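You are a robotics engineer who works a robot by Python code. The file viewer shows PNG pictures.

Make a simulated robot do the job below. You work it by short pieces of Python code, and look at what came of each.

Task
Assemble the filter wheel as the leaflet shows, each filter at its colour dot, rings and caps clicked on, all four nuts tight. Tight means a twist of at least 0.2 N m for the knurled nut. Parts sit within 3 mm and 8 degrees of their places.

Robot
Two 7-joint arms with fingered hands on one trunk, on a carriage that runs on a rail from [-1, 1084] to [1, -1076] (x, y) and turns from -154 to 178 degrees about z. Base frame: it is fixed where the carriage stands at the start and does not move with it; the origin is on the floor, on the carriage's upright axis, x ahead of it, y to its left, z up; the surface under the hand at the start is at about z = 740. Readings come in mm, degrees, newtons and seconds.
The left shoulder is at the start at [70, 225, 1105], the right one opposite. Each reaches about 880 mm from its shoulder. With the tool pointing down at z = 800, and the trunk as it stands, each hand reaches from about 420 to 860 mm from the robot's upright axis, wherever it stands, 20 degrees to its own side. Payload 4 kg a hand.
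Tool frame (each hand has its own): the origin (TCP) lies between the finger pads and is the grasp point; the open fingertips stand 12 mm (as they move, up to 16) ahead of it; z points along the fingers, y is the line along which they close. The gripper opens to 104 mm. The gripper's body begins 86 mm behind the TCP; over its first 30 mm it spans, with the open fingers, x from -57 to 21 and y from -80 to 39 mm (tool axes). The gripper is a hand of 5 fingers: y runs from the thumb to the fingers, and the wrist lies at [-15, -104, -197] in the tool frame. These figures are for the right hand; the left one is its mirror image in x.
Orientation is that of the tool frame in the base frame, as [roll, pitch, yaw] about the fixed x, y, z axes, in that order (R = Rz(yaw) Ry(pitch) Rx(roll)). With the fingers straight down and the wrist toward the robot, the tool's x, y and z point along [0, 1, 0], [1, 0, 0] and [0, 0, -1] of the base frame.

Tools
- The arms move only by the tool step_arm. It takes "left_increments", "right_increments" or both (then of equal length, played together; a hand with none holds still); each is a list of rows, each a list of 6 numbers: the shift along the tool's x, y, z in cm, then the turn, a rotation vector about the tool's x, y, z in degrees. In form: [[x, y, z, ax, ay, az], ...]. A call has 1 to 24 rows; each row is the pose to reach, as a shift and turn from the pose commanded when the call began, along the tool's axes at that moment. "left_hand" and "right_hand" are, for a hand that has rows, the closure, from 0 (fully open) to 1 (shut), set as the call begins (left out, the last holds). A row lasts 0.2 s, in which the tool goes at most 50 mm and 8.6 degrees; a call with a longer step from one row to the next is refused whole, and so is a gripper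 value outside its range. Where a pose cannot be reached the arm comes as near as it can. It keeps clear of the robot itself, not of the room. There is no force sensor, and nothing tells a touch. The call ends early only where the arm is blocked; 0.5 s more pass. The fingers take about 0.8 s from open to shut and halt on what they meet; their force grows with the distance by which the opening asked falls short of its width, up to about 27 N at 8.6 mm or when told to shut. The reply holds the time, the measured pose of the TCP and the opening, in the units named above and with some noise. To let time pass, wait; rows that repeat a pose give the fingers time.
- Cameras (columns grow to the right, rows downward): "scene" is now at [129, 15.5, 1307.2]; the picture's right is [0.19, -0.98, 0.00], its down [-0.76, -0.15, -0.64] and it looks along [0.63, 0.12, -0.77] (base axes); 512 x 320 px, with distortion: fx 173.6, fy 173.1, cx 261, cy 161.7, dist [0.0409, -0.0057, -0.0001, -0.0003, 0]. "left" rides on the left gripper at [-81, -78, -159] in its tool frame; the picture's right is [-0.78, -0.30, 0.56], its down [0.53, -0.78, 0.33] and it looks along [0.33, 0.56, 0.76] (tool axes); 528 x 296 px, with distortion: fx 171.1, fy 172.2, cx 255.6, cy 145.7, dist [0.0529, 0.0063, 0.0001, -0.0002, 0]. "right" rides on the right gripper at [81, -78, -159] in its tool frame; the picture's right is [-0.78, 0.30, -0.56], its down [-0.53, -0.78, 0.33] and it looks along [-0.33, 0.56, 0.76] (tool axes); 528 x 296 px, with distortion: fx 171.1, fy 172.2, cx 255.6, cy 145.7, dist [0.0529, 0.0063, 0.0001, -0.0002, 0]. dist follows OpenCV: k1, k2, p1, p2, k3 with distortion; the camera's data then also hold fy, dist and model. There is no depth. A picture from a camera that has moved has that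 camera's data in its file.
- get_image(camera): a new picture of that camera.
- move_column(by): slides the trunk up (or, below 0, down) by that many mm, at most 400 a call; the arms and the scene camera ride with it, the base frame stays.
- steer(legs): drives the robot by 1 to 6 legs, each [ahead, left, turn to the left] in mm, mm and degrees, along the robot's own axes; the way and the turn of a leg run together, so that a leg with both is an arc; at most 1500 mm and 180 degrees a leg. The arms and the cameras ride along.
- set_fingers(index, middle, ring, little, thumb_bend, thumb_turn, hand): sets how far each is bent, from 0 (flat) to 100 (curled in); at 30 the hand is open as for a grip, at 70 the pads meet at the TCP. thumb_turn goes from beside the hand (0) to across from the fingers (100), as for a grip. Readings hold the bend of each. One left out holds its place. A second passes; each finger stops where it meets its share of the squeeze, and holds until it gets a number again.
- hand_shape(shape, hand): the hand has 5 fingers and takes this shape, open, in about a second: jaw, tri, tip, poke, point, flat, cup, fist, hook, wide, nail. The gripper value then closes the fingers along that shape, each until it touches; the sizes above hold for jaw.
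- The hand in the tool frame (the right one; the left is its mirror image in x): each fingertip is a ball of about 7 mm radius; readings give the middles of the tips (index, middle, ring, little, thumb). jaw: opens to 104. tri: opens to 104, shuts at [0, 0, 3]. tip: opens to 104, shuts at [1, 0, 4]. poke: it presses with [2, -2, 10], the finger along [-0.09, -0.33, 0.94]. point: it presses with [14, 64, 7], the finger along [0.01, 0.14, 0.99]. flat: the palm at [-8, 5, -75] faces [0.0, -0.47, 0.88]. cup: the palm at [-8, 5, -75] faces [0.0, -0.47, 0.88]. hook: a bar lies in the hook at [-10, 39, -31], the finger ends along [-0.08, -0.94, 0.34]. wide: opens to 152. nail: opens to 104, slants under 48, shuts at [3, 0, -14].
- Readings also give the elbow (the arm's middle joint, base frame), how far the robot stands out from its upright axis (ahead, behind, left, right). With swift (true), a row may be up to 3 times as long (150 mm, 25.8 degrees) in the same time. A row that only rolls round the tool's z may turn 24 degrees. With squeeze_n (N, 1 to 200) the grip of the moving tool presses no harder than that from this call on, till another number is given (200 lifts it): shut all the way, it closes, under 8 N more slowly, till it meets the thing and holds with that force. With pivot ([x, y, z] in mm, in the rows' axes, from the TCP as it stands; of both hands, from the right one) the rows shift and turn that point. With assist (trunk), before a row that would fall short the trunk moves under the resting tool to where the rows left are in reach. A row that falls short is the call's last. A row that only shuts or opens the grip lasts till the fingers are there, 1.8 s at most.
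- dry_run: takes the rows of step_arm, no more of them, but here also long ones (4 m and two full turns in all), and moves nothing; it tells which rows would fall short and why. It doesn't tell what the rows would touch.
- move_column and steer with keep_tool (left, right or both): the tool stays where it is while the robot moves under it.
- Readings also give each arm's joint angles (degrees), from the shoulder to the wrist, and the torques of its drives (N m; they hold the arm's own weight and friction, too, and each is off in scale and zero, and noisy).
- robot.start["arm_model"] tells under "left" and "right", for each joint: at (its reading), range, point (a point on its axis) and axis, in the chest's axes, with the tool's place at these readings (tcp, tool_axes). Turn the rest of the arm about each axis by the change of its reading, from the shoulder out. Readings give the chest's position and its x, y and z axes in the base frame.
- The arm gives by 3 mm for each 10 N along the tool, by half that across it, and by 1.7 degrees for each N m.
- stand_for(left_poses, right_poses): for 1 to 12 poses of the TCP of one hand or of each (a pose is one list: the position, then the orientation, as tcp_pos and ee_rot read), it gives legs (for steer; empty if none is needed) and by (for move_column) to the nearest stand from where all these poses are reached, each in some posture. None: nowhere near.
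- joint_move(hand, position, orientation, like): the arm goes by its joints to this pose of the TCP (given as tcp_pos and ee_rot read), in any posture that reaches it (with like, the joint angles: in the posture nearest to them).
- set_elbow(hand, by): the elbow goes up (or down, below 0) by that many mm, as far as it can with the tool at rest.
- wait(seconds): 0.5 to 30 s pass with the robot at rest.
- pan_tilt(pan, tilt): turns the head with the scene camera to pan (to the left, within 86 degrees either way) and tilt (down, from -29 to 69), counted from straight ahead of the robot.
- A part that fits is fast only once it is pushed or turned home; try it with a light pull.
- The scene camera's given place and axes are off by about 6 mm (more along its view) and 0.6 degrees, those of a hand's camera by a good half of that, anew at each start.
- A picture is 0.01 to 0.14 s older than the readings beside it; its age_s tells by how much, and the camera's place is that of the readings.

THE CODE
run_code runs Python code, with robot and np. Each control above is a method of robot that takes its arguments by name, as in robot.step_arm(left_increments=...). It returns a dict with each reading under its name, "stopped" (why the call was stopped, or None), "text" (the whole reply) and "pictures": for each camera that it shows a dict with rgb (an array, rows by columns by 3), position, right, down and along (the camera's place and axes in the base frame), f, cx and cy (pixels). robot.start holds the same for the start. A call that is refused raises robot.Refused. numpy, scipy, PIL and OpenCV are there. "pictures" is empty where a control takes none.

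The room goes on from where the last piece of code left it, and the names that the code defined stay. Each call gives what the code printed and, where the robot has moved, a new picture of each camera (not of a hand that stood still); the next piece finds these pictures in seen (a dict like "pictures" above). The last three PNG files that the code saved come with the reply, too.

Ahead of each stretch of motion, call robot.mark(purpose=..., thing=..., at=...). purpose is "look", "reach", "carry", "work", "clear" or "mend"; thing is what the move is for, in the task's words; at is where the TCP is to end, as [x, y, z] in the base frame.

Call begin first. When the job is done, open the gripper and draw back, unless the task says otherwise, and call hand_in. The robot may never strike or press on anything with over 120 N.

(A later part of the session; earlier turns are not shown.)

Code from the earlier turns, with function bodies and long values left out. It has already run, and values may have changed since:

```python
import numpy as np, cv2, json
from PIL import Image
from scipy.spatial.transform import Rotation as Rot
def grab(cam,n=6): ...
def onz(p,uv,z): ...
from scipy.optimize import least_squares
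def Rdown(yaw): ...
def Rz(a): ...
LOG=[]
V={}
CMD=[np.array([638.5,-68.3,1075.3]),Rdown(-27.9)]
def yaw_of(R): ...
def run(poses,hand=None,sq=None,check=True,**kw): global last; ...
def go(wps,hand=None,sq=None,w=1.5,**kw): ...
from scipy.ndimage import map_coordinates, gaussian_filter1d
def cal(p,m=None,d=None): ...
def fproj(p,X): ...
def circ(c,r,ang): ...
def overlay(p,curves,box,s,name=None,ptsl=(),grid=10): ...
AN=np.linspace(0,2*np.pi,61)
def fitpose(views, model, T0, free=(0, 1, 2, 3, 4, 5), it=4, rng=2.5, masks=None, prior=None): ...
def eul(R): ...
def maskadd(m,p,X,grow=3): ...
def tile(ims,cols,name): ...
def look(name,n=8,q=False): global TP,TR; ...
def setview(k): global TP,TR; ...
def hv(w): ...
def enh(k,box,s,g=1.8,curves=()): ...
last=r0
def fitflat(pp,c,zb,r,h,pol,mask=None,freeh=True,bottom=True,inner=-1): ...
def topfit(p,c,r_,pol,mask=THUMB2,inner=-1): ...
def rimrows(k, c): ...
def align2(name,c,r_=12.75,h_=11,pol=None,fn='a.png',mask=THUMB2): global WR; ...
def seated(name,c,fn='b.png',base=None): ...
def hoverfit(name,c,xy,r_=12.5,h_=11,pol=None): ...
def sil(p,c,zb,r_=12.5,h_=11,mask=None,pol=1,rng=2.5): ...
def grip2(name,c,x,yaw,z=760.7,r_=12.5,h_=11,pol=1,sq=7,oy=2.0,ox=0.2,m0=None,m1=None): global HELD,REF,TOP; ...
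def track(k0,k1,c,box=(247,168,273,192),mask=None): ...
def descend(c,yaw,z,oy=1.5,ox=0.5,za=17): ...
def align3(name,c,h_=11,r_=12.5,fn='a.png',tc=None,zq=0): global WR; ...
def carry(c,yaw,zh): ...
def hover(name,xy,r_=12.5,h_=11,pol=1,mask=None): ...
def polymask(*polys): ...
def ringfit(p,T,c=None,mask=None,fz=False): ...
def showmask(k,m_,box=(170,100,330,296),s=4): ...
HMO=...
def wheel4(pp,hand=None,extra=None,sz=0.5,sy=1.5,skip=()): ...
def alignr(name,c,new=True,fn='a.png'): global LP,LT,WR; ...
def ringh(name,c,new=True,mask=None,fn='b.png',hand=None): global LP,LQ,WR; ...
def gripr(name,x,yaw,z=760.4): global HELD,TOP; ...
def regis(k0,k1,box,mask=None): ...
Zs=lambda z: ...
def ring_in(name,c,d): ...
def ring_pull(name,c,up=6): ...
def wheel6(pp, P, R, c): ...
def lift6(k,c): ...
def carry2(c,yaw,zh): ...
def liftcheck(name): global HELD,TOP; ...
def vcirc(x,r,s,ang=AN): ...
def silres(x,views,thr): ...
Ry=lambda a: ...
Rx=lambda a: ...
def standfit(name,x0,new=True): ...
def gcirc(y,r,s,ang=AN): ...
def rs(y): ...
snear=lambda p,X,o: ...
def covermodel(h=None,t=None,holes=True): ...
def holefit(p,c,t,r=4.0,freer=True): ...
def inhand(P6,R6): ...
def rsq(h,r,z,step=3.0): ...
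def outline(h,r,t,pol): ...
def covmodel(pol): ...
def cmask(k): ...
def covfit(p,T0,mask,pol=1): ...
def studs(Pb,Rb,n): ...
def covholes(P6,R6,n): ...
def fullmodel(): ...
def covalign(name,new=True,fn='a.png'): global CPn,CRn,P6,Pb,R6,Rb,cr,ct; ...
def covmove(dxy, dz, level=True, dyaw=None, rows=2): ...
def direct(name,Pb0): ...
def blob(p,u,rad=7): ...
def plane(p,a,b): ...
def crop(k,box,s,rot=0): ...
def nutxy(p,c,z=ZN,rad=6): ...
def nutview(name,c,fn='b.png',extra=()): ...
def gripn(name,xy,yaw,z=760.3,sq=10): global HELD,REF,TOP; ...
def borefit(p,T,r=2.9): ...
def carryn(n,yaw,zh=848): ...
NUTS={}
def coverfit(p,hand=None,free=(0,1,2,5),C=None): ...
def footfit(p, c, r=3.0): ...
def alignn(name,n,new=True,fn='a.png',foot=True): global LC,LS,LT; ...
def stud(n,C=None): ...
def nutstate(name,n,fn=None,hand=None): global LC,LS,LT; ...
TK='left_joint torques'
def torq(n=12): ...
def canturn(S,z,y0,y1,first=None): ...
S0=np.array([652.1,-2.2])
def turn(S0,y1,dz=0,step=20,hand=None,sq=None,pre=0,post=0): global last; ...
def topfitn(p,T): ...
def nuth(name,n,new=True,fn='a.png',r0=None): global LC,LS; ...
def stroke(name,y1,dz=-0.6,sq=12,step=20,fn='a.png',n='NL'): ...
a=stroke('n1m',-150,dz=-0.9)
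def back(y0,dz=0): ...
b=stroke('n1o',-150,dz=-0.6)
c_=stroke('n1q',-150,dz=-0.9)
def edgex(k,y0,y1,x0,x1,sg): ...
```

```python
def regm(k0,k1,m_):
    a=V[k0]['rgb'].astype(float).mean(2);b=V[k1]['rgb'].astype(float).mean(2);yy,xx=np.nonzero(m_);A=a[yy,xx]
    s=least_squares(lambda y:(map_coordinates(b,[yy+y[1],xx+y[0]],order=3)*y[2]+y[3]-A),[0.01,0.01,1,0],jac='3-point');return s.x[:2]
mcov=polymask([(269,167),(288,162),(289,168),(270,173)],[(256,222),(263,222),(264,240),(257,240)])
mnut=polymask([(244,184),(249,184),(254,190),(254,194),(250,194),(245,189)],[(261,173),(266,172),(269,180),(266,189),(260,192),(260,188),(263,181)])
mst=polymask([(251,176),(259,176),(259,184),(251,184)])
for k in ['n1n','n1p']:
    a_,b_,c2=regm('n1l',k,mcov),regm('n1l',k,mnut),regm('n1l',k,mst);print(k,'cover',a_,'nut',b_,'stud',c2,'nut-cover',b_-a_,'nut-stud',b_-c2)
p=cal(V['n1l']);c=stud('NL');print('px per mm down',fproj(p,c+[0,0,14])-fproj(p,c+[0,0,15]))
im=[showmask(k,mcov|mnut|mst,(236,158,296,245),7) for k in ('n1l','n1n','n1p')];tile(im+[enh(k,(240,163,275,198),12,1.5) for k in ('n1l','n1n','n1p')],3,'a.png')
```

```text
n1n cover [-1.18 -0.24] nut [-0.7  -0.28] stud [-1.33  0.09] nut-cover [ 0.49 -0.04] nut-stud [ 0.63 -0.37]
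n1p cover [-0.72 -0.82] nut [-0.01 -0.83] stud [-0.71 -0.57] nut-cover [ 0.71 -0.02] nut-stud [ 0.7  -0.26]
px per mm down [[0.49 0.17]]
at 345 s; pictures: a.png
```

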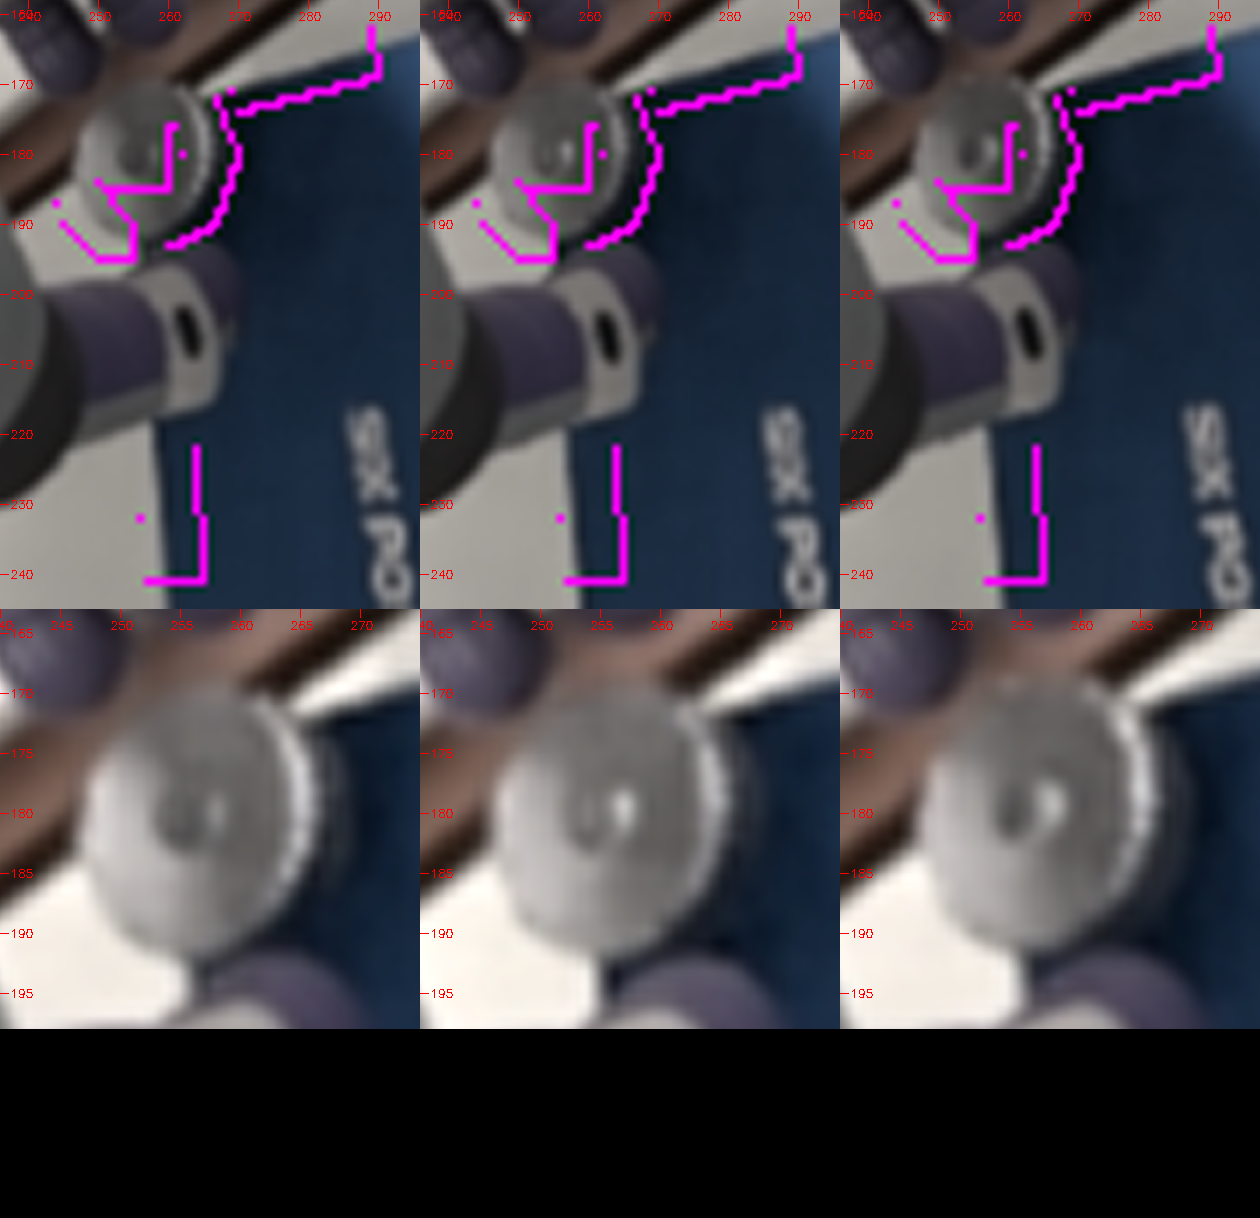

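```python
def turnw(S0,dy,**kw):
    return turn(S0,yaw_of(CMD[1])+dy,**kw)
d_=stroke('n1r',-168,dz=0,sq=200,step=6)
tile([c_,d_],2,'a.png')
print('fingers',regis('n1q','n1r',(238,158,265,170)),'thumb',regis('n1q','n1r',(245,193,268,210)))
```

```text
t 346.7 tcp [653.   -3.5 826. ] yaw -167.8 rot [179.8, -0.3, -77.8] cmd [651.77  -2.58 825.5 ] w 13.5  
   torques [13.96, 0.18, 7.06, -0.92, 0.42, -1.15, 0.2] tips [[-8.9, 12.4, 3.9], [13.8, 9.8, 3.7], [1.9, -16.2, 2.2]] twist of tips 0.6 yaw lag 0.08 true-cmd [ 1.61 -0.67  0.51]
fingers [ 7.58 -2.15] thumb [-1.3  -2.31]
at 347 s; pictures: scene, left, a.png
```

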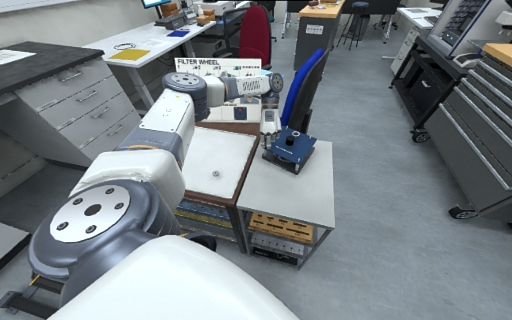

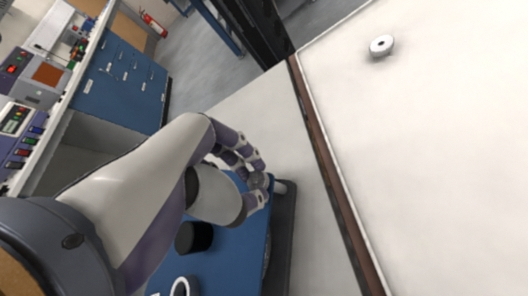

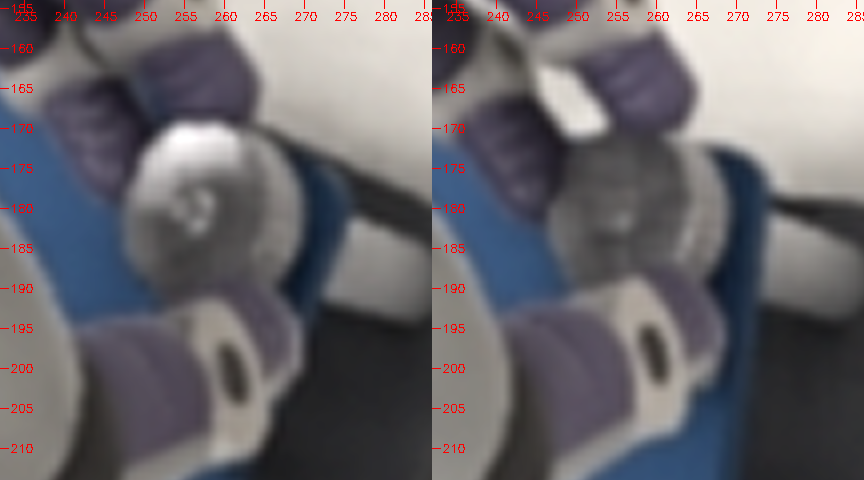

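```python
AM=robot.start['arm_model']['left']
def fk(qd):
    R=np.eye(3);t=np.zeros(3);ax=[];pt=[]
    for i in range(7):
        a=R@np.array(AM['axis'][i]);a/=np.linalg.norm(a);p_=R@np.array(AM['point'][i])+t;ax.append(a);pt.append(p_)
        Q=Rot.from_rotvec(a*np.radians(qd[i]-AM['at'][i])).as_matrix();R=Q@R;t=Q@(t-p_)+p_
    return np.array(ax),np.array(pt),R@np.array(AM['tcp'])+t,R@np.array(AM['tool_axes']).T
def jac(rd):
    ax,pt,tcp,Rt=fk(rd['left_joint angles']);Jv=np.cross(ax,(tcp-pt)/1000)
    return np.c_[Jv@Rt,ax@Rt]      # joint torque = J @ (force, moment) that the hand exerts, tool axes
SIG=np.array([0.45,0.4,0.4,0.3,0.2,0.2,0.035])
def wrench(rd,base):
    J=jac(rd);dt=np.array(rd[TK])-np.array(base);pr=np.diag(1/np.array([15,15,15,0.15,0.15,1.0]))
    A=np.r_[J/SIG[:,None],pr];w=np.linalg.lstsq(A,np.r_[dt/SIG,np.zeros(6)],rcond=None)[0];sd=np.sqrt(np.diag(np.linalg.inv(A.T@A)))
    return np.round(w,2),round(sd[5],2)
print(np.round(jac(V['n1k']['read']),3));print(V['n1k']['read'][TK])
for k in ['n1j','n1m','n1o','n1q','n1r']:print(k,V[k]['read'][TK],wrench(V[k]['read'],V['n1k']['read'][TK]))
for k in ['n1l','n1n','n1p']:print(k,V[k]['read'][TK],V[k]['read']['left_joint angles'])
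```

```text
[[ 0.24 -0.15 -0.46  0.53  0.85  0.  ]
 [-0.41 -0.33 -0.03  0.12 -0.07 -0.99]
 [ 0.24 -0.01 -0.28 -0.04  1.   -0.08]
 [ 0.07  0.29 -0.01 -0.14  0.07  0.99]
 [ 0.1   0.18 -0.09 -0.88  0.44 -0.16]
 [ 0.2  -0.08  0.06  0.45  0.71 -0.54]
 [-0.04  0.01 -0.01 -0.   -0.6  -0.8 ]]
[14.65, 1.51, 8.9, -0.43, 0.54, -0.17, 0.12]
n1j [13.31, 0.49, 7.33, -0.17, 0.49, -0.32, 0.02] (array([-0.04,  1.34,  3.19, -0.01, -0.07,  0.17]), np.float64(0.09))
n1m [13.57, 1.03, 8.65, -0.95, 0.51, -0.62, 0.19] (array([-0.66,  0.38,  0.88, -0.07, -0.09,  0.01]), np.float64(0.09))
n1o [15.18, 1.35, 7.76, -1.32, 0.14, -0.76, 0.23] (array([-1.22, -1.04, -0.71,  0.01, -0.21,  0.07]), np.float64(0.09))
n1q [13.82, 1.78, 7.25, -1.17, 0.12, -0.61, 0.2] (array([-1.76, -0.69,  1.63, -0.03, -0.11,  0.03]), np.float64(0.09))
n1r [13.96, 0.18, 7.06, -0.92, 0.42, -1.15, 0.2] (array([-1.15,  1.71,  0.52, -0.08, -0.27,  0.18]), np.float64(0.09))
n1l [14.28, 0.47, 8.48, -0.47, -0.39, -0.65, 0.09] [81.6, 51.8, -92.2, 90.1, 66.3, -113.8, 149.1]
n1n [14.07, 0.14, 9.09, -0.48, -0.38, -0.63, 0.1] [82.9, 51.7, -94.4, 89.8, 67.5, -112.5, 149.7]
n1p [14.48, 0.01, 8.56, -0.71, -0.35, -0.6, 0.11] [84.4, 51.7, -96.4, 89.8, 68.6, -111.7, 150.1]
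at 347 s; pictures: none, as the robot has not moved
```

```python
def backh(name,ref,y0=85,dz=0):
    back(y0,dz);p=look(name,14,q=True);a_,b_=regm(ref,name,mcov),regm(ref,name,mnut);print('   sunk since %s: %.2f mm'%(ref,((b_-a_)@[0.49,0.17])/0.269),b_-a_)
backh('n1s','n1l')
e_=stroke('n1t',-150,dz=-0.6);print(wrench(last,V['n1k']['read'][TK]))
tile([enh('n1p',(232,154,286,214),8,1.4),enh('n1s',(232,154,286,214),8,1.4),c_,e_],4,'a.png')
```

```text
t 350.6 tcp [653.   -2.2 825.7] yaw 85.1 rot [179.9, 0.2, 175.1] cmd [651.84  -1.78 825.5 ] w 30.9  
   sunk since n1l: 1.97 mm [ 1.12 -0.13]
t 354.5 tcp [653.6  -4.7 826.4] yaw -149.8 rot [179.8, 0.0, -59.8] cmd [651.9   -2.66 824.9 ] w 16.7  
   torques [13.82, 1.08, 7.49, -1.3, 0.06, -0.82, 0.2] tips [[-8.8, 14.1, 3.5], [9.0, 13.2, 4.3], [-0.8, -17.4, 2.4]] twist of tips 0.9 yaw lag 0.15 true-cmd [ 0.58 -1.51  1.12]
(array([-1.38, -0.55,  1.29, -0.02, -0.21,  0.11]), np.float64(0.09))
at 354 s; pictures: scene, left, a.png
```

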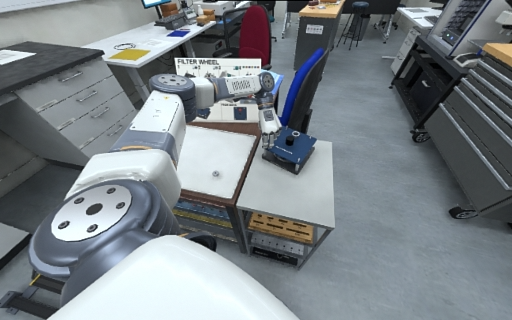

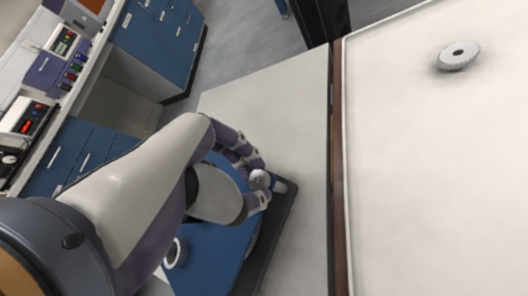

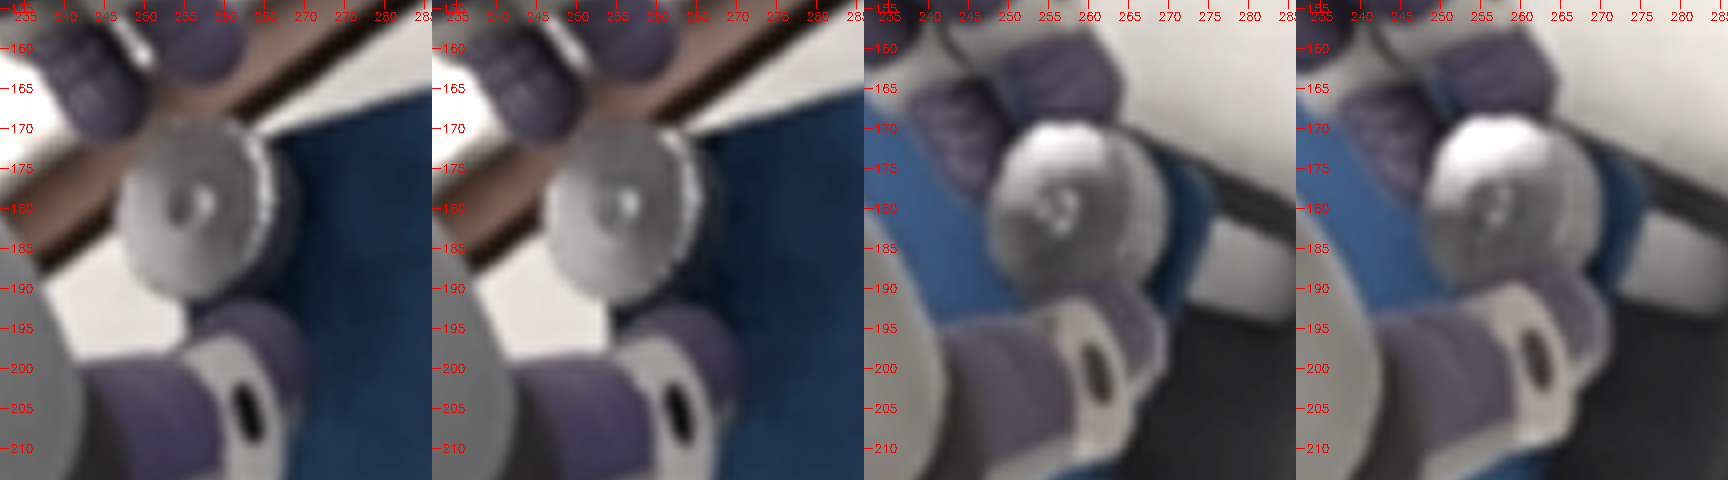

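```python
f_=stroke('n1u',-168,dz=0,sq=20,step=6);print(wrench(last,V['n1k']['read'][TK]),wrench(last,V['n1r']['read'][TK]))
tile([e_,f_,d_],3,'a.png')
```

```text
t 355.9 tcp [653.2  -4.9 826.3] yaw -167.8 rot [179.8, -0.3, -77.8] cmd [651.77  -2.58 824.9 ] w 14.4  
   torques [13.61, 1.18, 6.19, -2.01, -0.15, -1.08, 0.16] tips [[-7.7, 14.2, 3.3], [9.3, 12.1, 3.9], [-2.7, -17.1, 3.4]] twist of tips 3.5 yaw lag 0.04 true-cmd [ 1.   -0.99  1.19]
(array([-2.86, -0.9 ,  1.82, -0.13, -0.25,  0.23]), np.float64(0.09)) (array([-1.7 , -2.59,  1.32, -0.05,  0.02,  0.05]), np.float64(0.09))
at 356 s; pictures: scene, left, a.png
```

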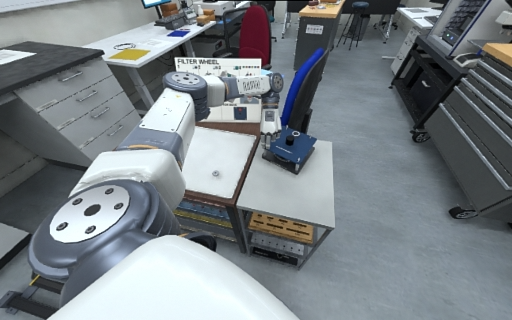

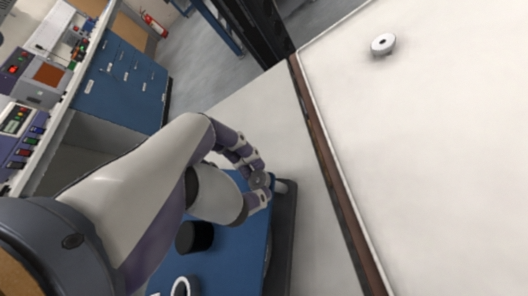

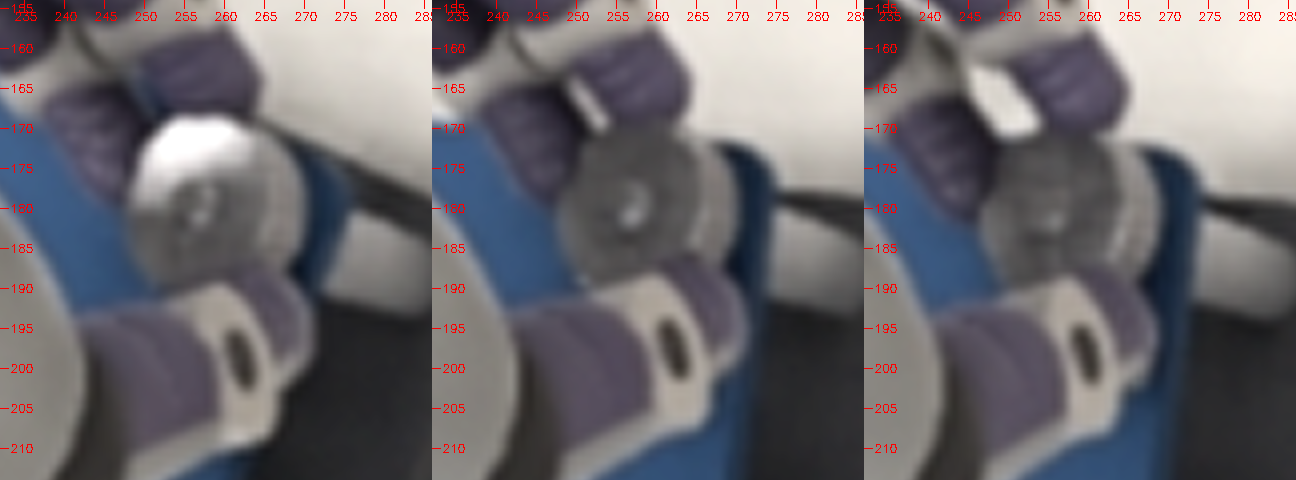

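```python
robot.mark(purpose='work',thing='first knurled nut: tighten',at=[654,-2,825])
back(-105,0.3)
g_=stroke('n1v',-150,dz=0,sq=200,step=9);print(wrench(last,V['n1k']['read'][TK]))
tile([e_,g_],2,'a.png')
```

```text
t 357.8 tcp [652.7  -3.8 824.9] yaw -105.1 rot [-179.7, 0.2, -15.1] cmd [652.29  -2.66 825.2 ] w 30.9  
t 360.1 tcp [647.1   1.6 825.1] yaw -150.2 rot [179.4, 0.2, -60.2] cmd [651.9   -2.66 825.2 ] w 8.3  
   torques [18.97, -3.16, 12.29, -1.89, 0.98, 2.72, -0.37] tips [[-7.9, 5.8, 2.1], [10.9, 10.5, 3.1], [-8.0, 1.4, -2.3]] twist of tips 9.5 yaw lag -0.15 true-cmd [-4.38  5.75 -0.09]
(array([14.16, -5.86, -0.34, -0.01, -0.16,  0.02]), np.float64(0.09))
at 360 s; pictures: scene, left, a.png
```

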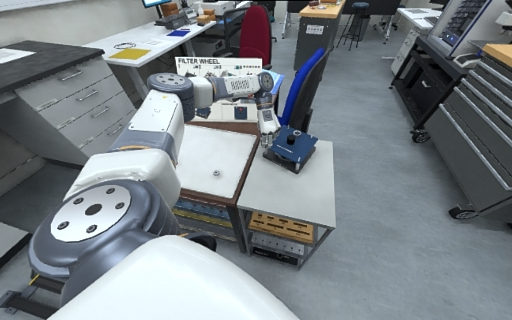

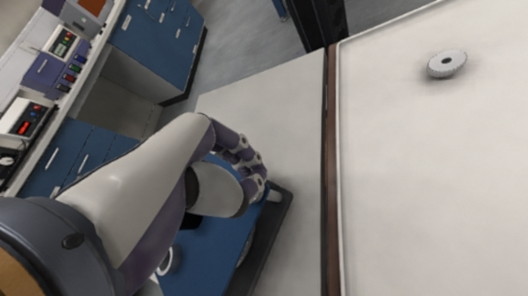

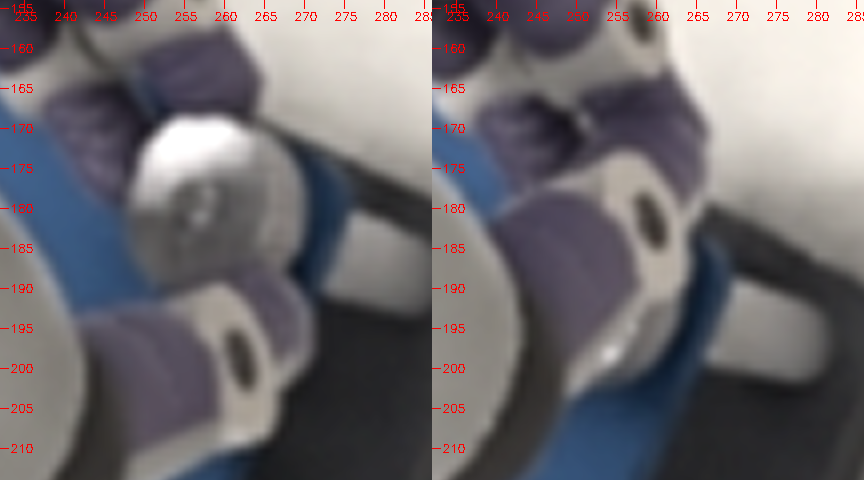

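```python
robot.mark(purpose='mend',thing='first knurled nut: free the fingers',at=list(CMD[0]+[0,0,2]))
s=CMD[0].copy();R_=CMD[1]
run([(s+[-2,2.5,3],R_),(s+[-1,1,6],R_),(s+[0,0,6],R_)],hand=hv(44),sq=200)
p=look('n1w',12);S=grab('scene',12)
tile([enh('n1k',(150,120,330,296),4,1.3),enh('n1w',(150,120,330,296),4,1.3)],2,'a.png')
P,R,i2,e2=coverfit(p,HMO);print(P,eul(R),i2)
```

```text
t 361.3 tcp [651.9  -2.5 831.1] yaw -150.0 rot [180.0, 0.1, -60.0] cmd [651.9   -2.66 831.2 ] w 45.7  
n1w true [651.75  -1.12 831.45] yaw -150.10 tilt [-0.11 -0.01] true-cmd [-0.15  1.54  0.25] dz -0.82
[699.28 -98.67 811.2 ] [  0.     0.   -21.57] (62, 0.08)
at 361 s; pictures: scene, left, a.png
```

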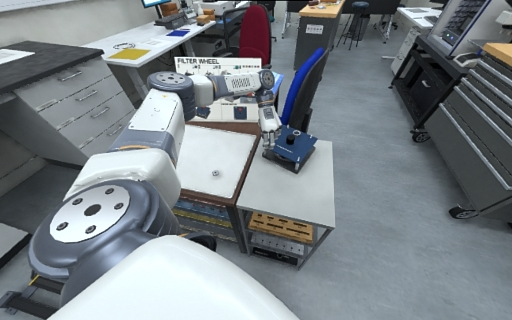

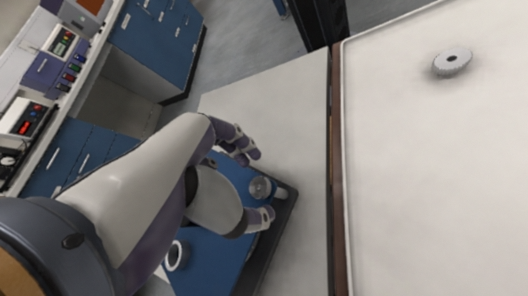

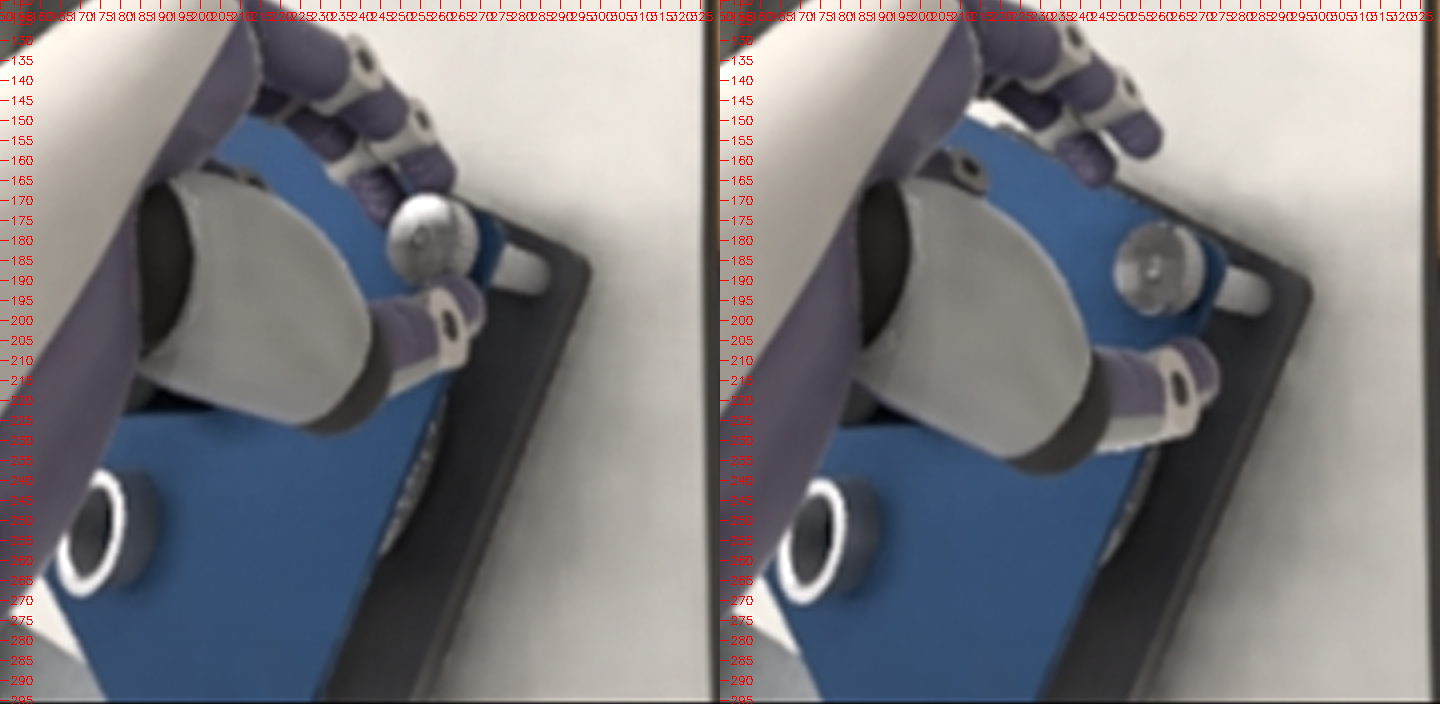

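```python
def frames(qd):
    R=np.eye(3);t=np.zeros(3);ax=[];pt=[];Rs=[]
    for i in range(7):
        a=R@np.array(AM['axis'][i]);a/=np.linalg.norm(a);p_=R@np.array(AM['point'][i])+t;ax.append(a);pt.append(p_/1000)
        Q=Rot.from_rotvec(a*np.radians(qd[i]-AM['at'][i])).as_matrix();R=Q@R;t=Q@(t-p_)+p_;Rs.append(R)
    return ax,pt,Rs
def greg(qd,j):
    ax,pt,Rs=frames(qd);g=np.array([0,0,1.]);row=[1.]
    for i in range(j,7):
        row+=[ax[j]@np.cross(Rs[i][:,k],g) for k in range(3)]
        if i>j:row.append(ax[j]@np.cross(pt[i]-pt[j],g))
    return np.array(row)
Ls=[l['r'] for l in LOG if 'left_joint angles' in l['r']];print(len(Ls))
Q=np.array([l['left_joint angles'] for l in Ls]);Tq=np.array([l[TK] for l in Ls]);zc=np.array([l['left_tcp_pos'][2] for l in Ls])-np.array([l['cmd'][0][2] for l in LOG if 'left_joint angles' in l['r']])
tm=np.array([l['time_s'] for l in Ls]);dQ=np.r_[np.zeros((1,7)),np.diff(Q,axis=0)]
use=(np.abs(zc)<1.5)&~((tm>292)&(tm<305))&~((tm>317)&(tm<319))
extra=[V[k]['read'] for k in ('n1l','n1n','n1p','n1s','n1k','n1w')]
Q2=np.r_[Q[use],[e_['left_joint angles'] for e_ in extra]];T2=np.r_[Tq[use],[e_[TK] for e_ in extra]]
GM=[]
for j in range(7):
    A=np.array([greg(q,j) for q in Q2]);w=np.ones(len(A))
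    for it in range(8):
        x=np.linalg.solve((A*w[:,None]).T@A+1e-4*np.eye(A.shape[1]),(A*w[:,None]).T@T2[:,j]);r_=T2[:,j]-A@x;sg=1.48*np.median(np.abs(r_));w=1/(1+(r_/(2*sg))**2)
    GM.append(x);sgn=np.tanh(np.r_[dQ[use][:,j],np.zeros(6)]/0.3);print(j+1,'sigma %.3f'%sg,'friction %.3f'%((r_*sgn*w).sum()/(sgn*sgn*w).sum()),'last',np.round(r_[-6:],2))
def grav(rd):return np.array([greg(rd['left_joint angles'],j)@GM[j] for j in range(7)])
for k in ['n1g','n1h','n1i','n1j','n1k','n1l','n1m','n1o','n1q','n1r','n1t','n1u','n1v','n1w']:
    rd=V[k]['read'];print(k,np.round(np.array(rd[TK])-grav(rd),2),wrench(rd,grav(rd))[0])
```

```text
195
1 sigma 0.385 friction 0.056 last [ 0.22 -0.02  0.37  0.69  0.13  0.06]
2 sigma 0.408 friction -0.016 last [-0.23 -0.34 -0.22  0.31  0.13  0.1 ]
3 sigma 0.294 friction -0.021 last [-0.3   0.32 -0.2   0.23  0.54 -0.25]
4 sigma 0.310 friction -0.039 last [-0.3  -0.21 -0.33  0.05  0.01  0.07]
5 sigma 0.088 friction 0.001 last [ 0.06  0.07  0.09  0.06 -0.06 -0.01]
6 sigma 0.071 friction -0.005 last [-0.12 -0.1  -0.07  0.01  0.01  0.02]
7 sigma 0.040 friction 0.005 last [-0.03 -0.02 -0.01 -0.08  0.    0.07]
n1g [-2.68 -0.77 -1.32  0.53  0.86  0.08 -0.08] [ 1.64 -1.9   4.28 -0.02  0.02 -0.07]
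n1h [-1.16 -0.03 -0.91 -0.12  0.42 -0.07 -0.04] [ 0.12 -0.3   2.25  0.04 -0.04  0.04]
n1i [-1.83 -0.77 -1.06  0.24  0.06 -0.42 -0.07] [-0.73  0.57  3.15 -0.01 -0.06  0.13]
n1j [-1.21 -0.89 -1.04  0.27 -0.11 -0.14 -0.1 ] [ 0.03  1.08  2.59  0.01 -0.07  0.16]
n1k [ 0.13  0.13  0.54  0.01 -0.06  0.01  0.  ] [ 0.08 -0.26 -0.61  0.02  0.   -0.  ]
n1l [ 0.22 -0.23 -0.3  -0.3   0.06 -0.12 -0.03] [-0.15  0.07 -0.09 -0.04  0.06 -0.01]
n1m [-1.06  0.48  0.28 -0.15 -0.09 -0.43  0.07] [-1.58  0.41  0.09 -0.04  0.01 -0.02]
n1o [ 0.51  0.61 -0.56 -0.54 -0.46 -0.56  0.11] [-1.89 -0.96 -1.4   0.04 -0.13  0.05]
n1q [-0.84  1.11 -1.11 -0.38 -0.48 -0.41  0.08] [-2.54 -0.61  0.92  0.01 -0.02  0.01]
n1r [-1.47 -0.07 -0.84  0.11 -0.05 -0.79  0.08] [-1.82  2.5   0.82 -0.04 -0.08  0.07]
n1t [-0.87  0.53 -0.84 -0.45 -0.54 -0.62  0.08] [-2.3  -0.42  0.56  0.01 -0.11  0.07]
n1u [-1.86  1.03 -1.7  -0.93 -0.62 -0.72  0.04] [-3.62 -0.02  2.16 -0.09 -0.05  0.11]
n1v [ 4.41 -3.57  3.92 -1.    0.38  2.93 -0.49] [13.12 -5.76 -1.23  0.03 -0.04 -0.01]
n1w [ 0.06  0.1  -0.25  0.07 -0.01  0.02  0.07] [-0.19  0.23  0.08  0.02 -0.01 -0.07]
at 361 s; pictures: none, as the robot has not moved
```

```python
SIG=np.array([0.4,0.4,0.3,0.3,0.08,0.065,0.04])
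HMW=polymask([(0,0),(150,90),(215,108),(245,122),(262,148),(262,161),(248,168),(236,165),(225,152),(215,165),(232,178),(245,203),(268,202),(276,208),(275,222),(268,231),(245,235),(236,240),(222,238),(186,218),(150,296),(0,296)])
NUTS['NL']=1
p=setview('n1w');best=None
for yw0 in (-21,-22,-23):
  for dx in (0,1.5,3):
    C0=(np.array([699+dx,-99,810.5]),Rz(yw0));P,R,i2,e2=coverfit(p,HMW,C=C0)
    mb=maskadd(HMW,p,np.r_[rsq(87.2,9,0)[0]@R.T+P,rsq(87.2,9,-4.6)[0]@R.T+P],1)
    Pb,Rb,ib,eb=fitpose([p],outline(89.8,9,17,1),(P-[0,0,52.7],R),free=(0,1,5),masks=[mb]);print(yw0,dx,P,'%.2f'%eul(R)[2],i2,'| base',Pb,'%.2f'%eul(Rb)[2],ib)
T=onz(p,np.array([258.6,187.3]),824.6);print(T,'in tool',TR.T@(T-TP))
overlay(p,[circ(T,12,AN),circ(T-[0,0,9],12,AN),circ(T+[0,0,3.3],2.1,AN),rsq(87.2,9,0,1)[0]@R.T+P],(235,165,305,215),14,'a.png',(),5);
```

```text
-21 0 [699.37 -98.81 811.07] -21.64 (57, 0.088) | base [ 700.03 -101.39  758.37] -21.55 (83, 0.075)
-21 1.5 [699.37 -98.81 811.07] -21.64 (57, 0.088) | base [ 700.03 -101.39  758.37] -21.55 (83, 0.075)
-21 3 [699.38 -98.79 811.07] -21.66 (55, 0.086) | base [ 700.03 -101.39  758.37] -21.55 (83, 0.075)
-22 0 [699.56 -99.03 810.81] -21.80 (58, 0.097) | base [ 700.   -101.49  758.11] -21.55 (83, 0.081)
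-22 1.5 [699.56 -99.04 810.81] -21.80 (58, 0.097) | base [ 700.   -101.49  758.11] -21.55 (83, 0.081)
-22 3 [699.55 -99.03 810.82] -21.80 (57, 0.097) | base [ 700.   -101.49  758.12] -21.55 (83, 0.081)
-23 0 [699.8  -99.18 810.54] -22.09 (54, 0.087) | base [ 699.97 -101.59  757.84] -21.55 (83, 0.083)
-23 1.5 [699.78 -99.13 810.58] -22.10 (55, 0.082) | base [ 699.97 -101.58  757.88] -21.55 (83, 0.083)
-23 3 [699.78 -99.13 810.57] -22.11 (53, 0.083) | base [ 699.97 -101.58  757.87] -21.55 (83, 0.083)
[658.16  -0.14 824.6 ] in tool [ 2.35 -6.05  6.84]
at 361 s; pictures: a.png
```

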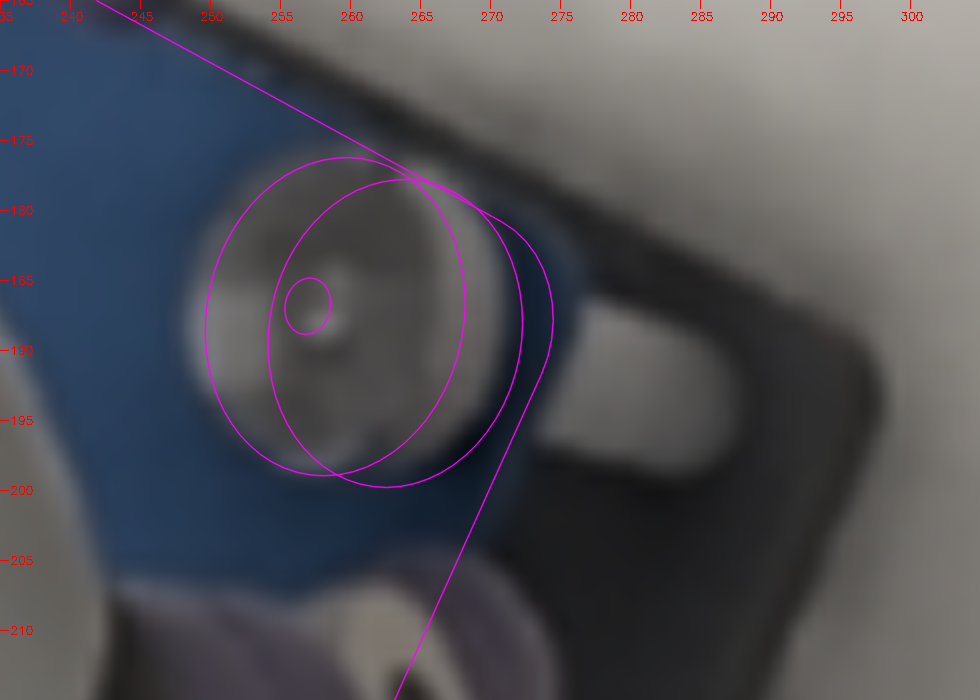

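```python
T=onz(p,np.array([257.5,187.0]),824.6);print(TR.T@(T-TP),CMD[0]+T-TP)
COV=(np.array([699.8,-99.9,810.6]),Rz(-21.6))
S0=np.array([658.3,-2.2]);PIV=np.array([-4.7,-1.9,0])
robot.mark(purpose='work',thing='first knurled nut: tighten',at=[658,-2,825])
R1=Rdown(-110);P1=np.r_[S0,0]-R1@PIV
go([(P1+[0,0,830],Rdown(-122),8),(P1+[0,0,824.7],R1,4)],w=1,hand=hv(32),sq=200)
p=look('n1x',12)
def tipsw(r):return np.array(r['left_fingertips'])[[0,1,4]]
print(last['left_bend'],tipsw(last).tolist(),wrench(last,grav(last))[0])
c=TP+TR@[-4.5,-0.4,0];c[2]=824.6;nutview('n1x',c,'a.png')
```

```text
[ 3.52 -5.12  6.84] [658.08  -3.17 824.35]
t 363.2 tcp [661.3  -6.9 824.9] yaw -109.9 rot [-179.8, 0.1, -19.9] cmd [662.07  -5.59 824.7 ] w 30.5  
n1x true [662.59  -5.35 825.27] yaw -110.03 tilt [0.07 0.24] true-cmd [0.52 0.24 0.57] dz -0.87
[57.0, 57.0, 95.0, 96.0, 58.0, 100.0] [[-8.5, 22.9, 3.8], [8.9, 23.1, 3.6], [0.9, -24.5, 3.1]] [-0.23  0.12  0.32  0.05  0.03 -0.  ]
at 363 s; pictures: scene, left, a.png
```

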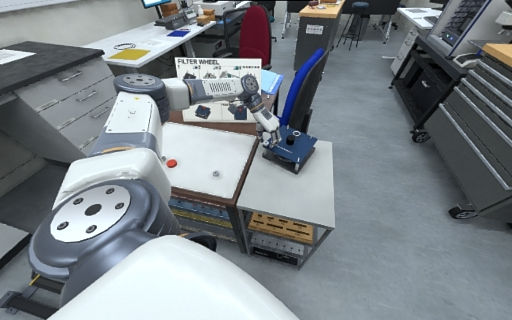

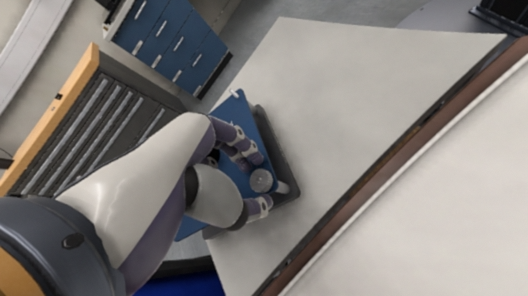

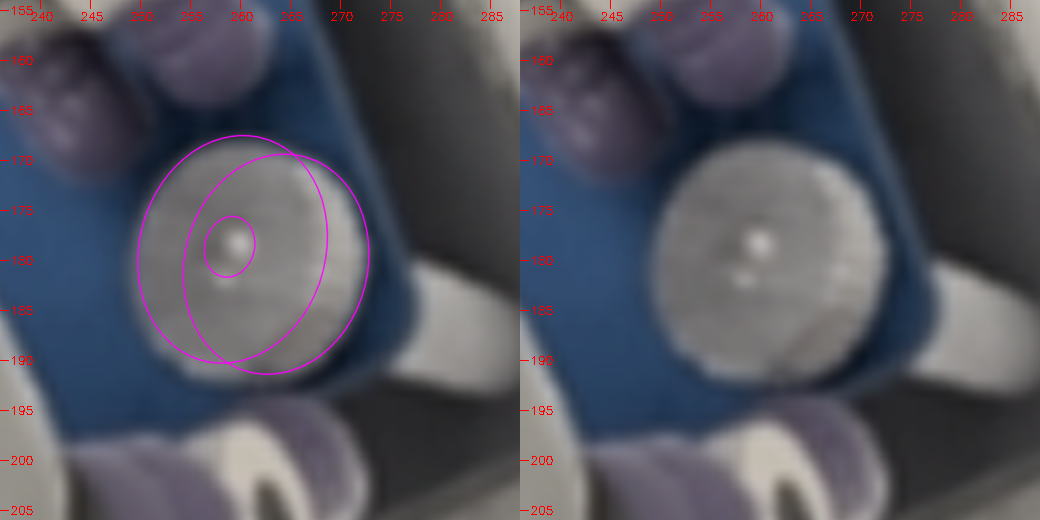

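```python
def rep(r,name=None):
    ft=tipsw(r);w=wrench(r,grav(r))[0]
    print('  t',r['time_s'],'bend',r['left_bend'],'tips',ft.tolist(),'index-thumb x %.1f'%(ft[0,0]-ft[2,0]),'F',w[:3],'Mz',w[5],'tcp-cmd',np.array(r['left_tcp_pos'])-CMD[0]);return w
r=robot.set_fingers(index=78,thumb_bend=78,hand='left');last=r;rep(r)
p=look('n1y',8,q=True);Image.fromarray(enh('n1y',(232,150,292,214),9,1.4)).save('a.png')
```

```text
t 364.4 bend [61.0, 57.0, 95.0, 96.0, 67.0, 100.0] tips [[-8.2, 19.6, 4.5], [8.9, 23.1, 3.6], [-0.5, -13.3, 4.1]] index-thumb x -7.7 F [-0.75  8.25  0.1 ] Mz 0.07 tcp-cmd [ 1.43  3.99 -1.9 ]
at 364 s; pictures: scene, left, a.png
```

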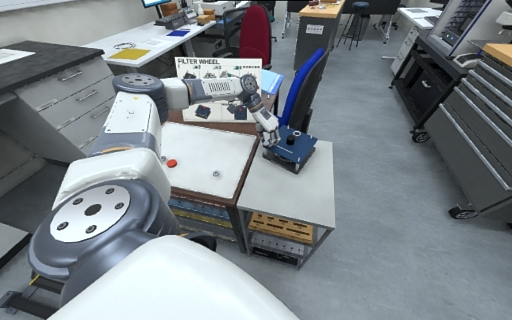

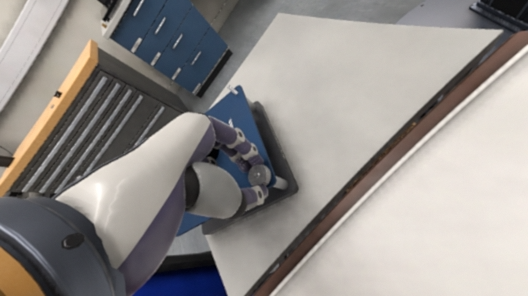

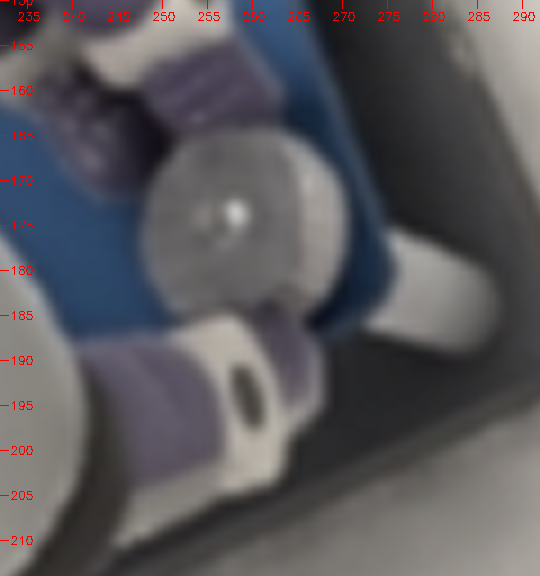

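```python
import inspect
p=look('n1y2',8,q=True)
Image.fromarray(np.clip(p['rgb']*1.3,0,255).astype(np.uint8)).resize((1584,888),Image.BICUBIC).save('a.png')
Image.fromarray(enh('n1y2',(222,144,296,214),12,1.4)).save('b.png') if isinstance(enh('n1y2',(222,144,296,214),12,1.4),np.ndarray) else enh('n1y2',(222,144,296,214),12,1.4).save('b.png')
s=robot.get_image(camera='scene')
Image.fromarray(s['pictures']['scene']['rgb']).resize((1536,960),Image.BICUBIC).save('c.png')
```

```text
at 364 s; pictures: a.png, b.png, c.png
```

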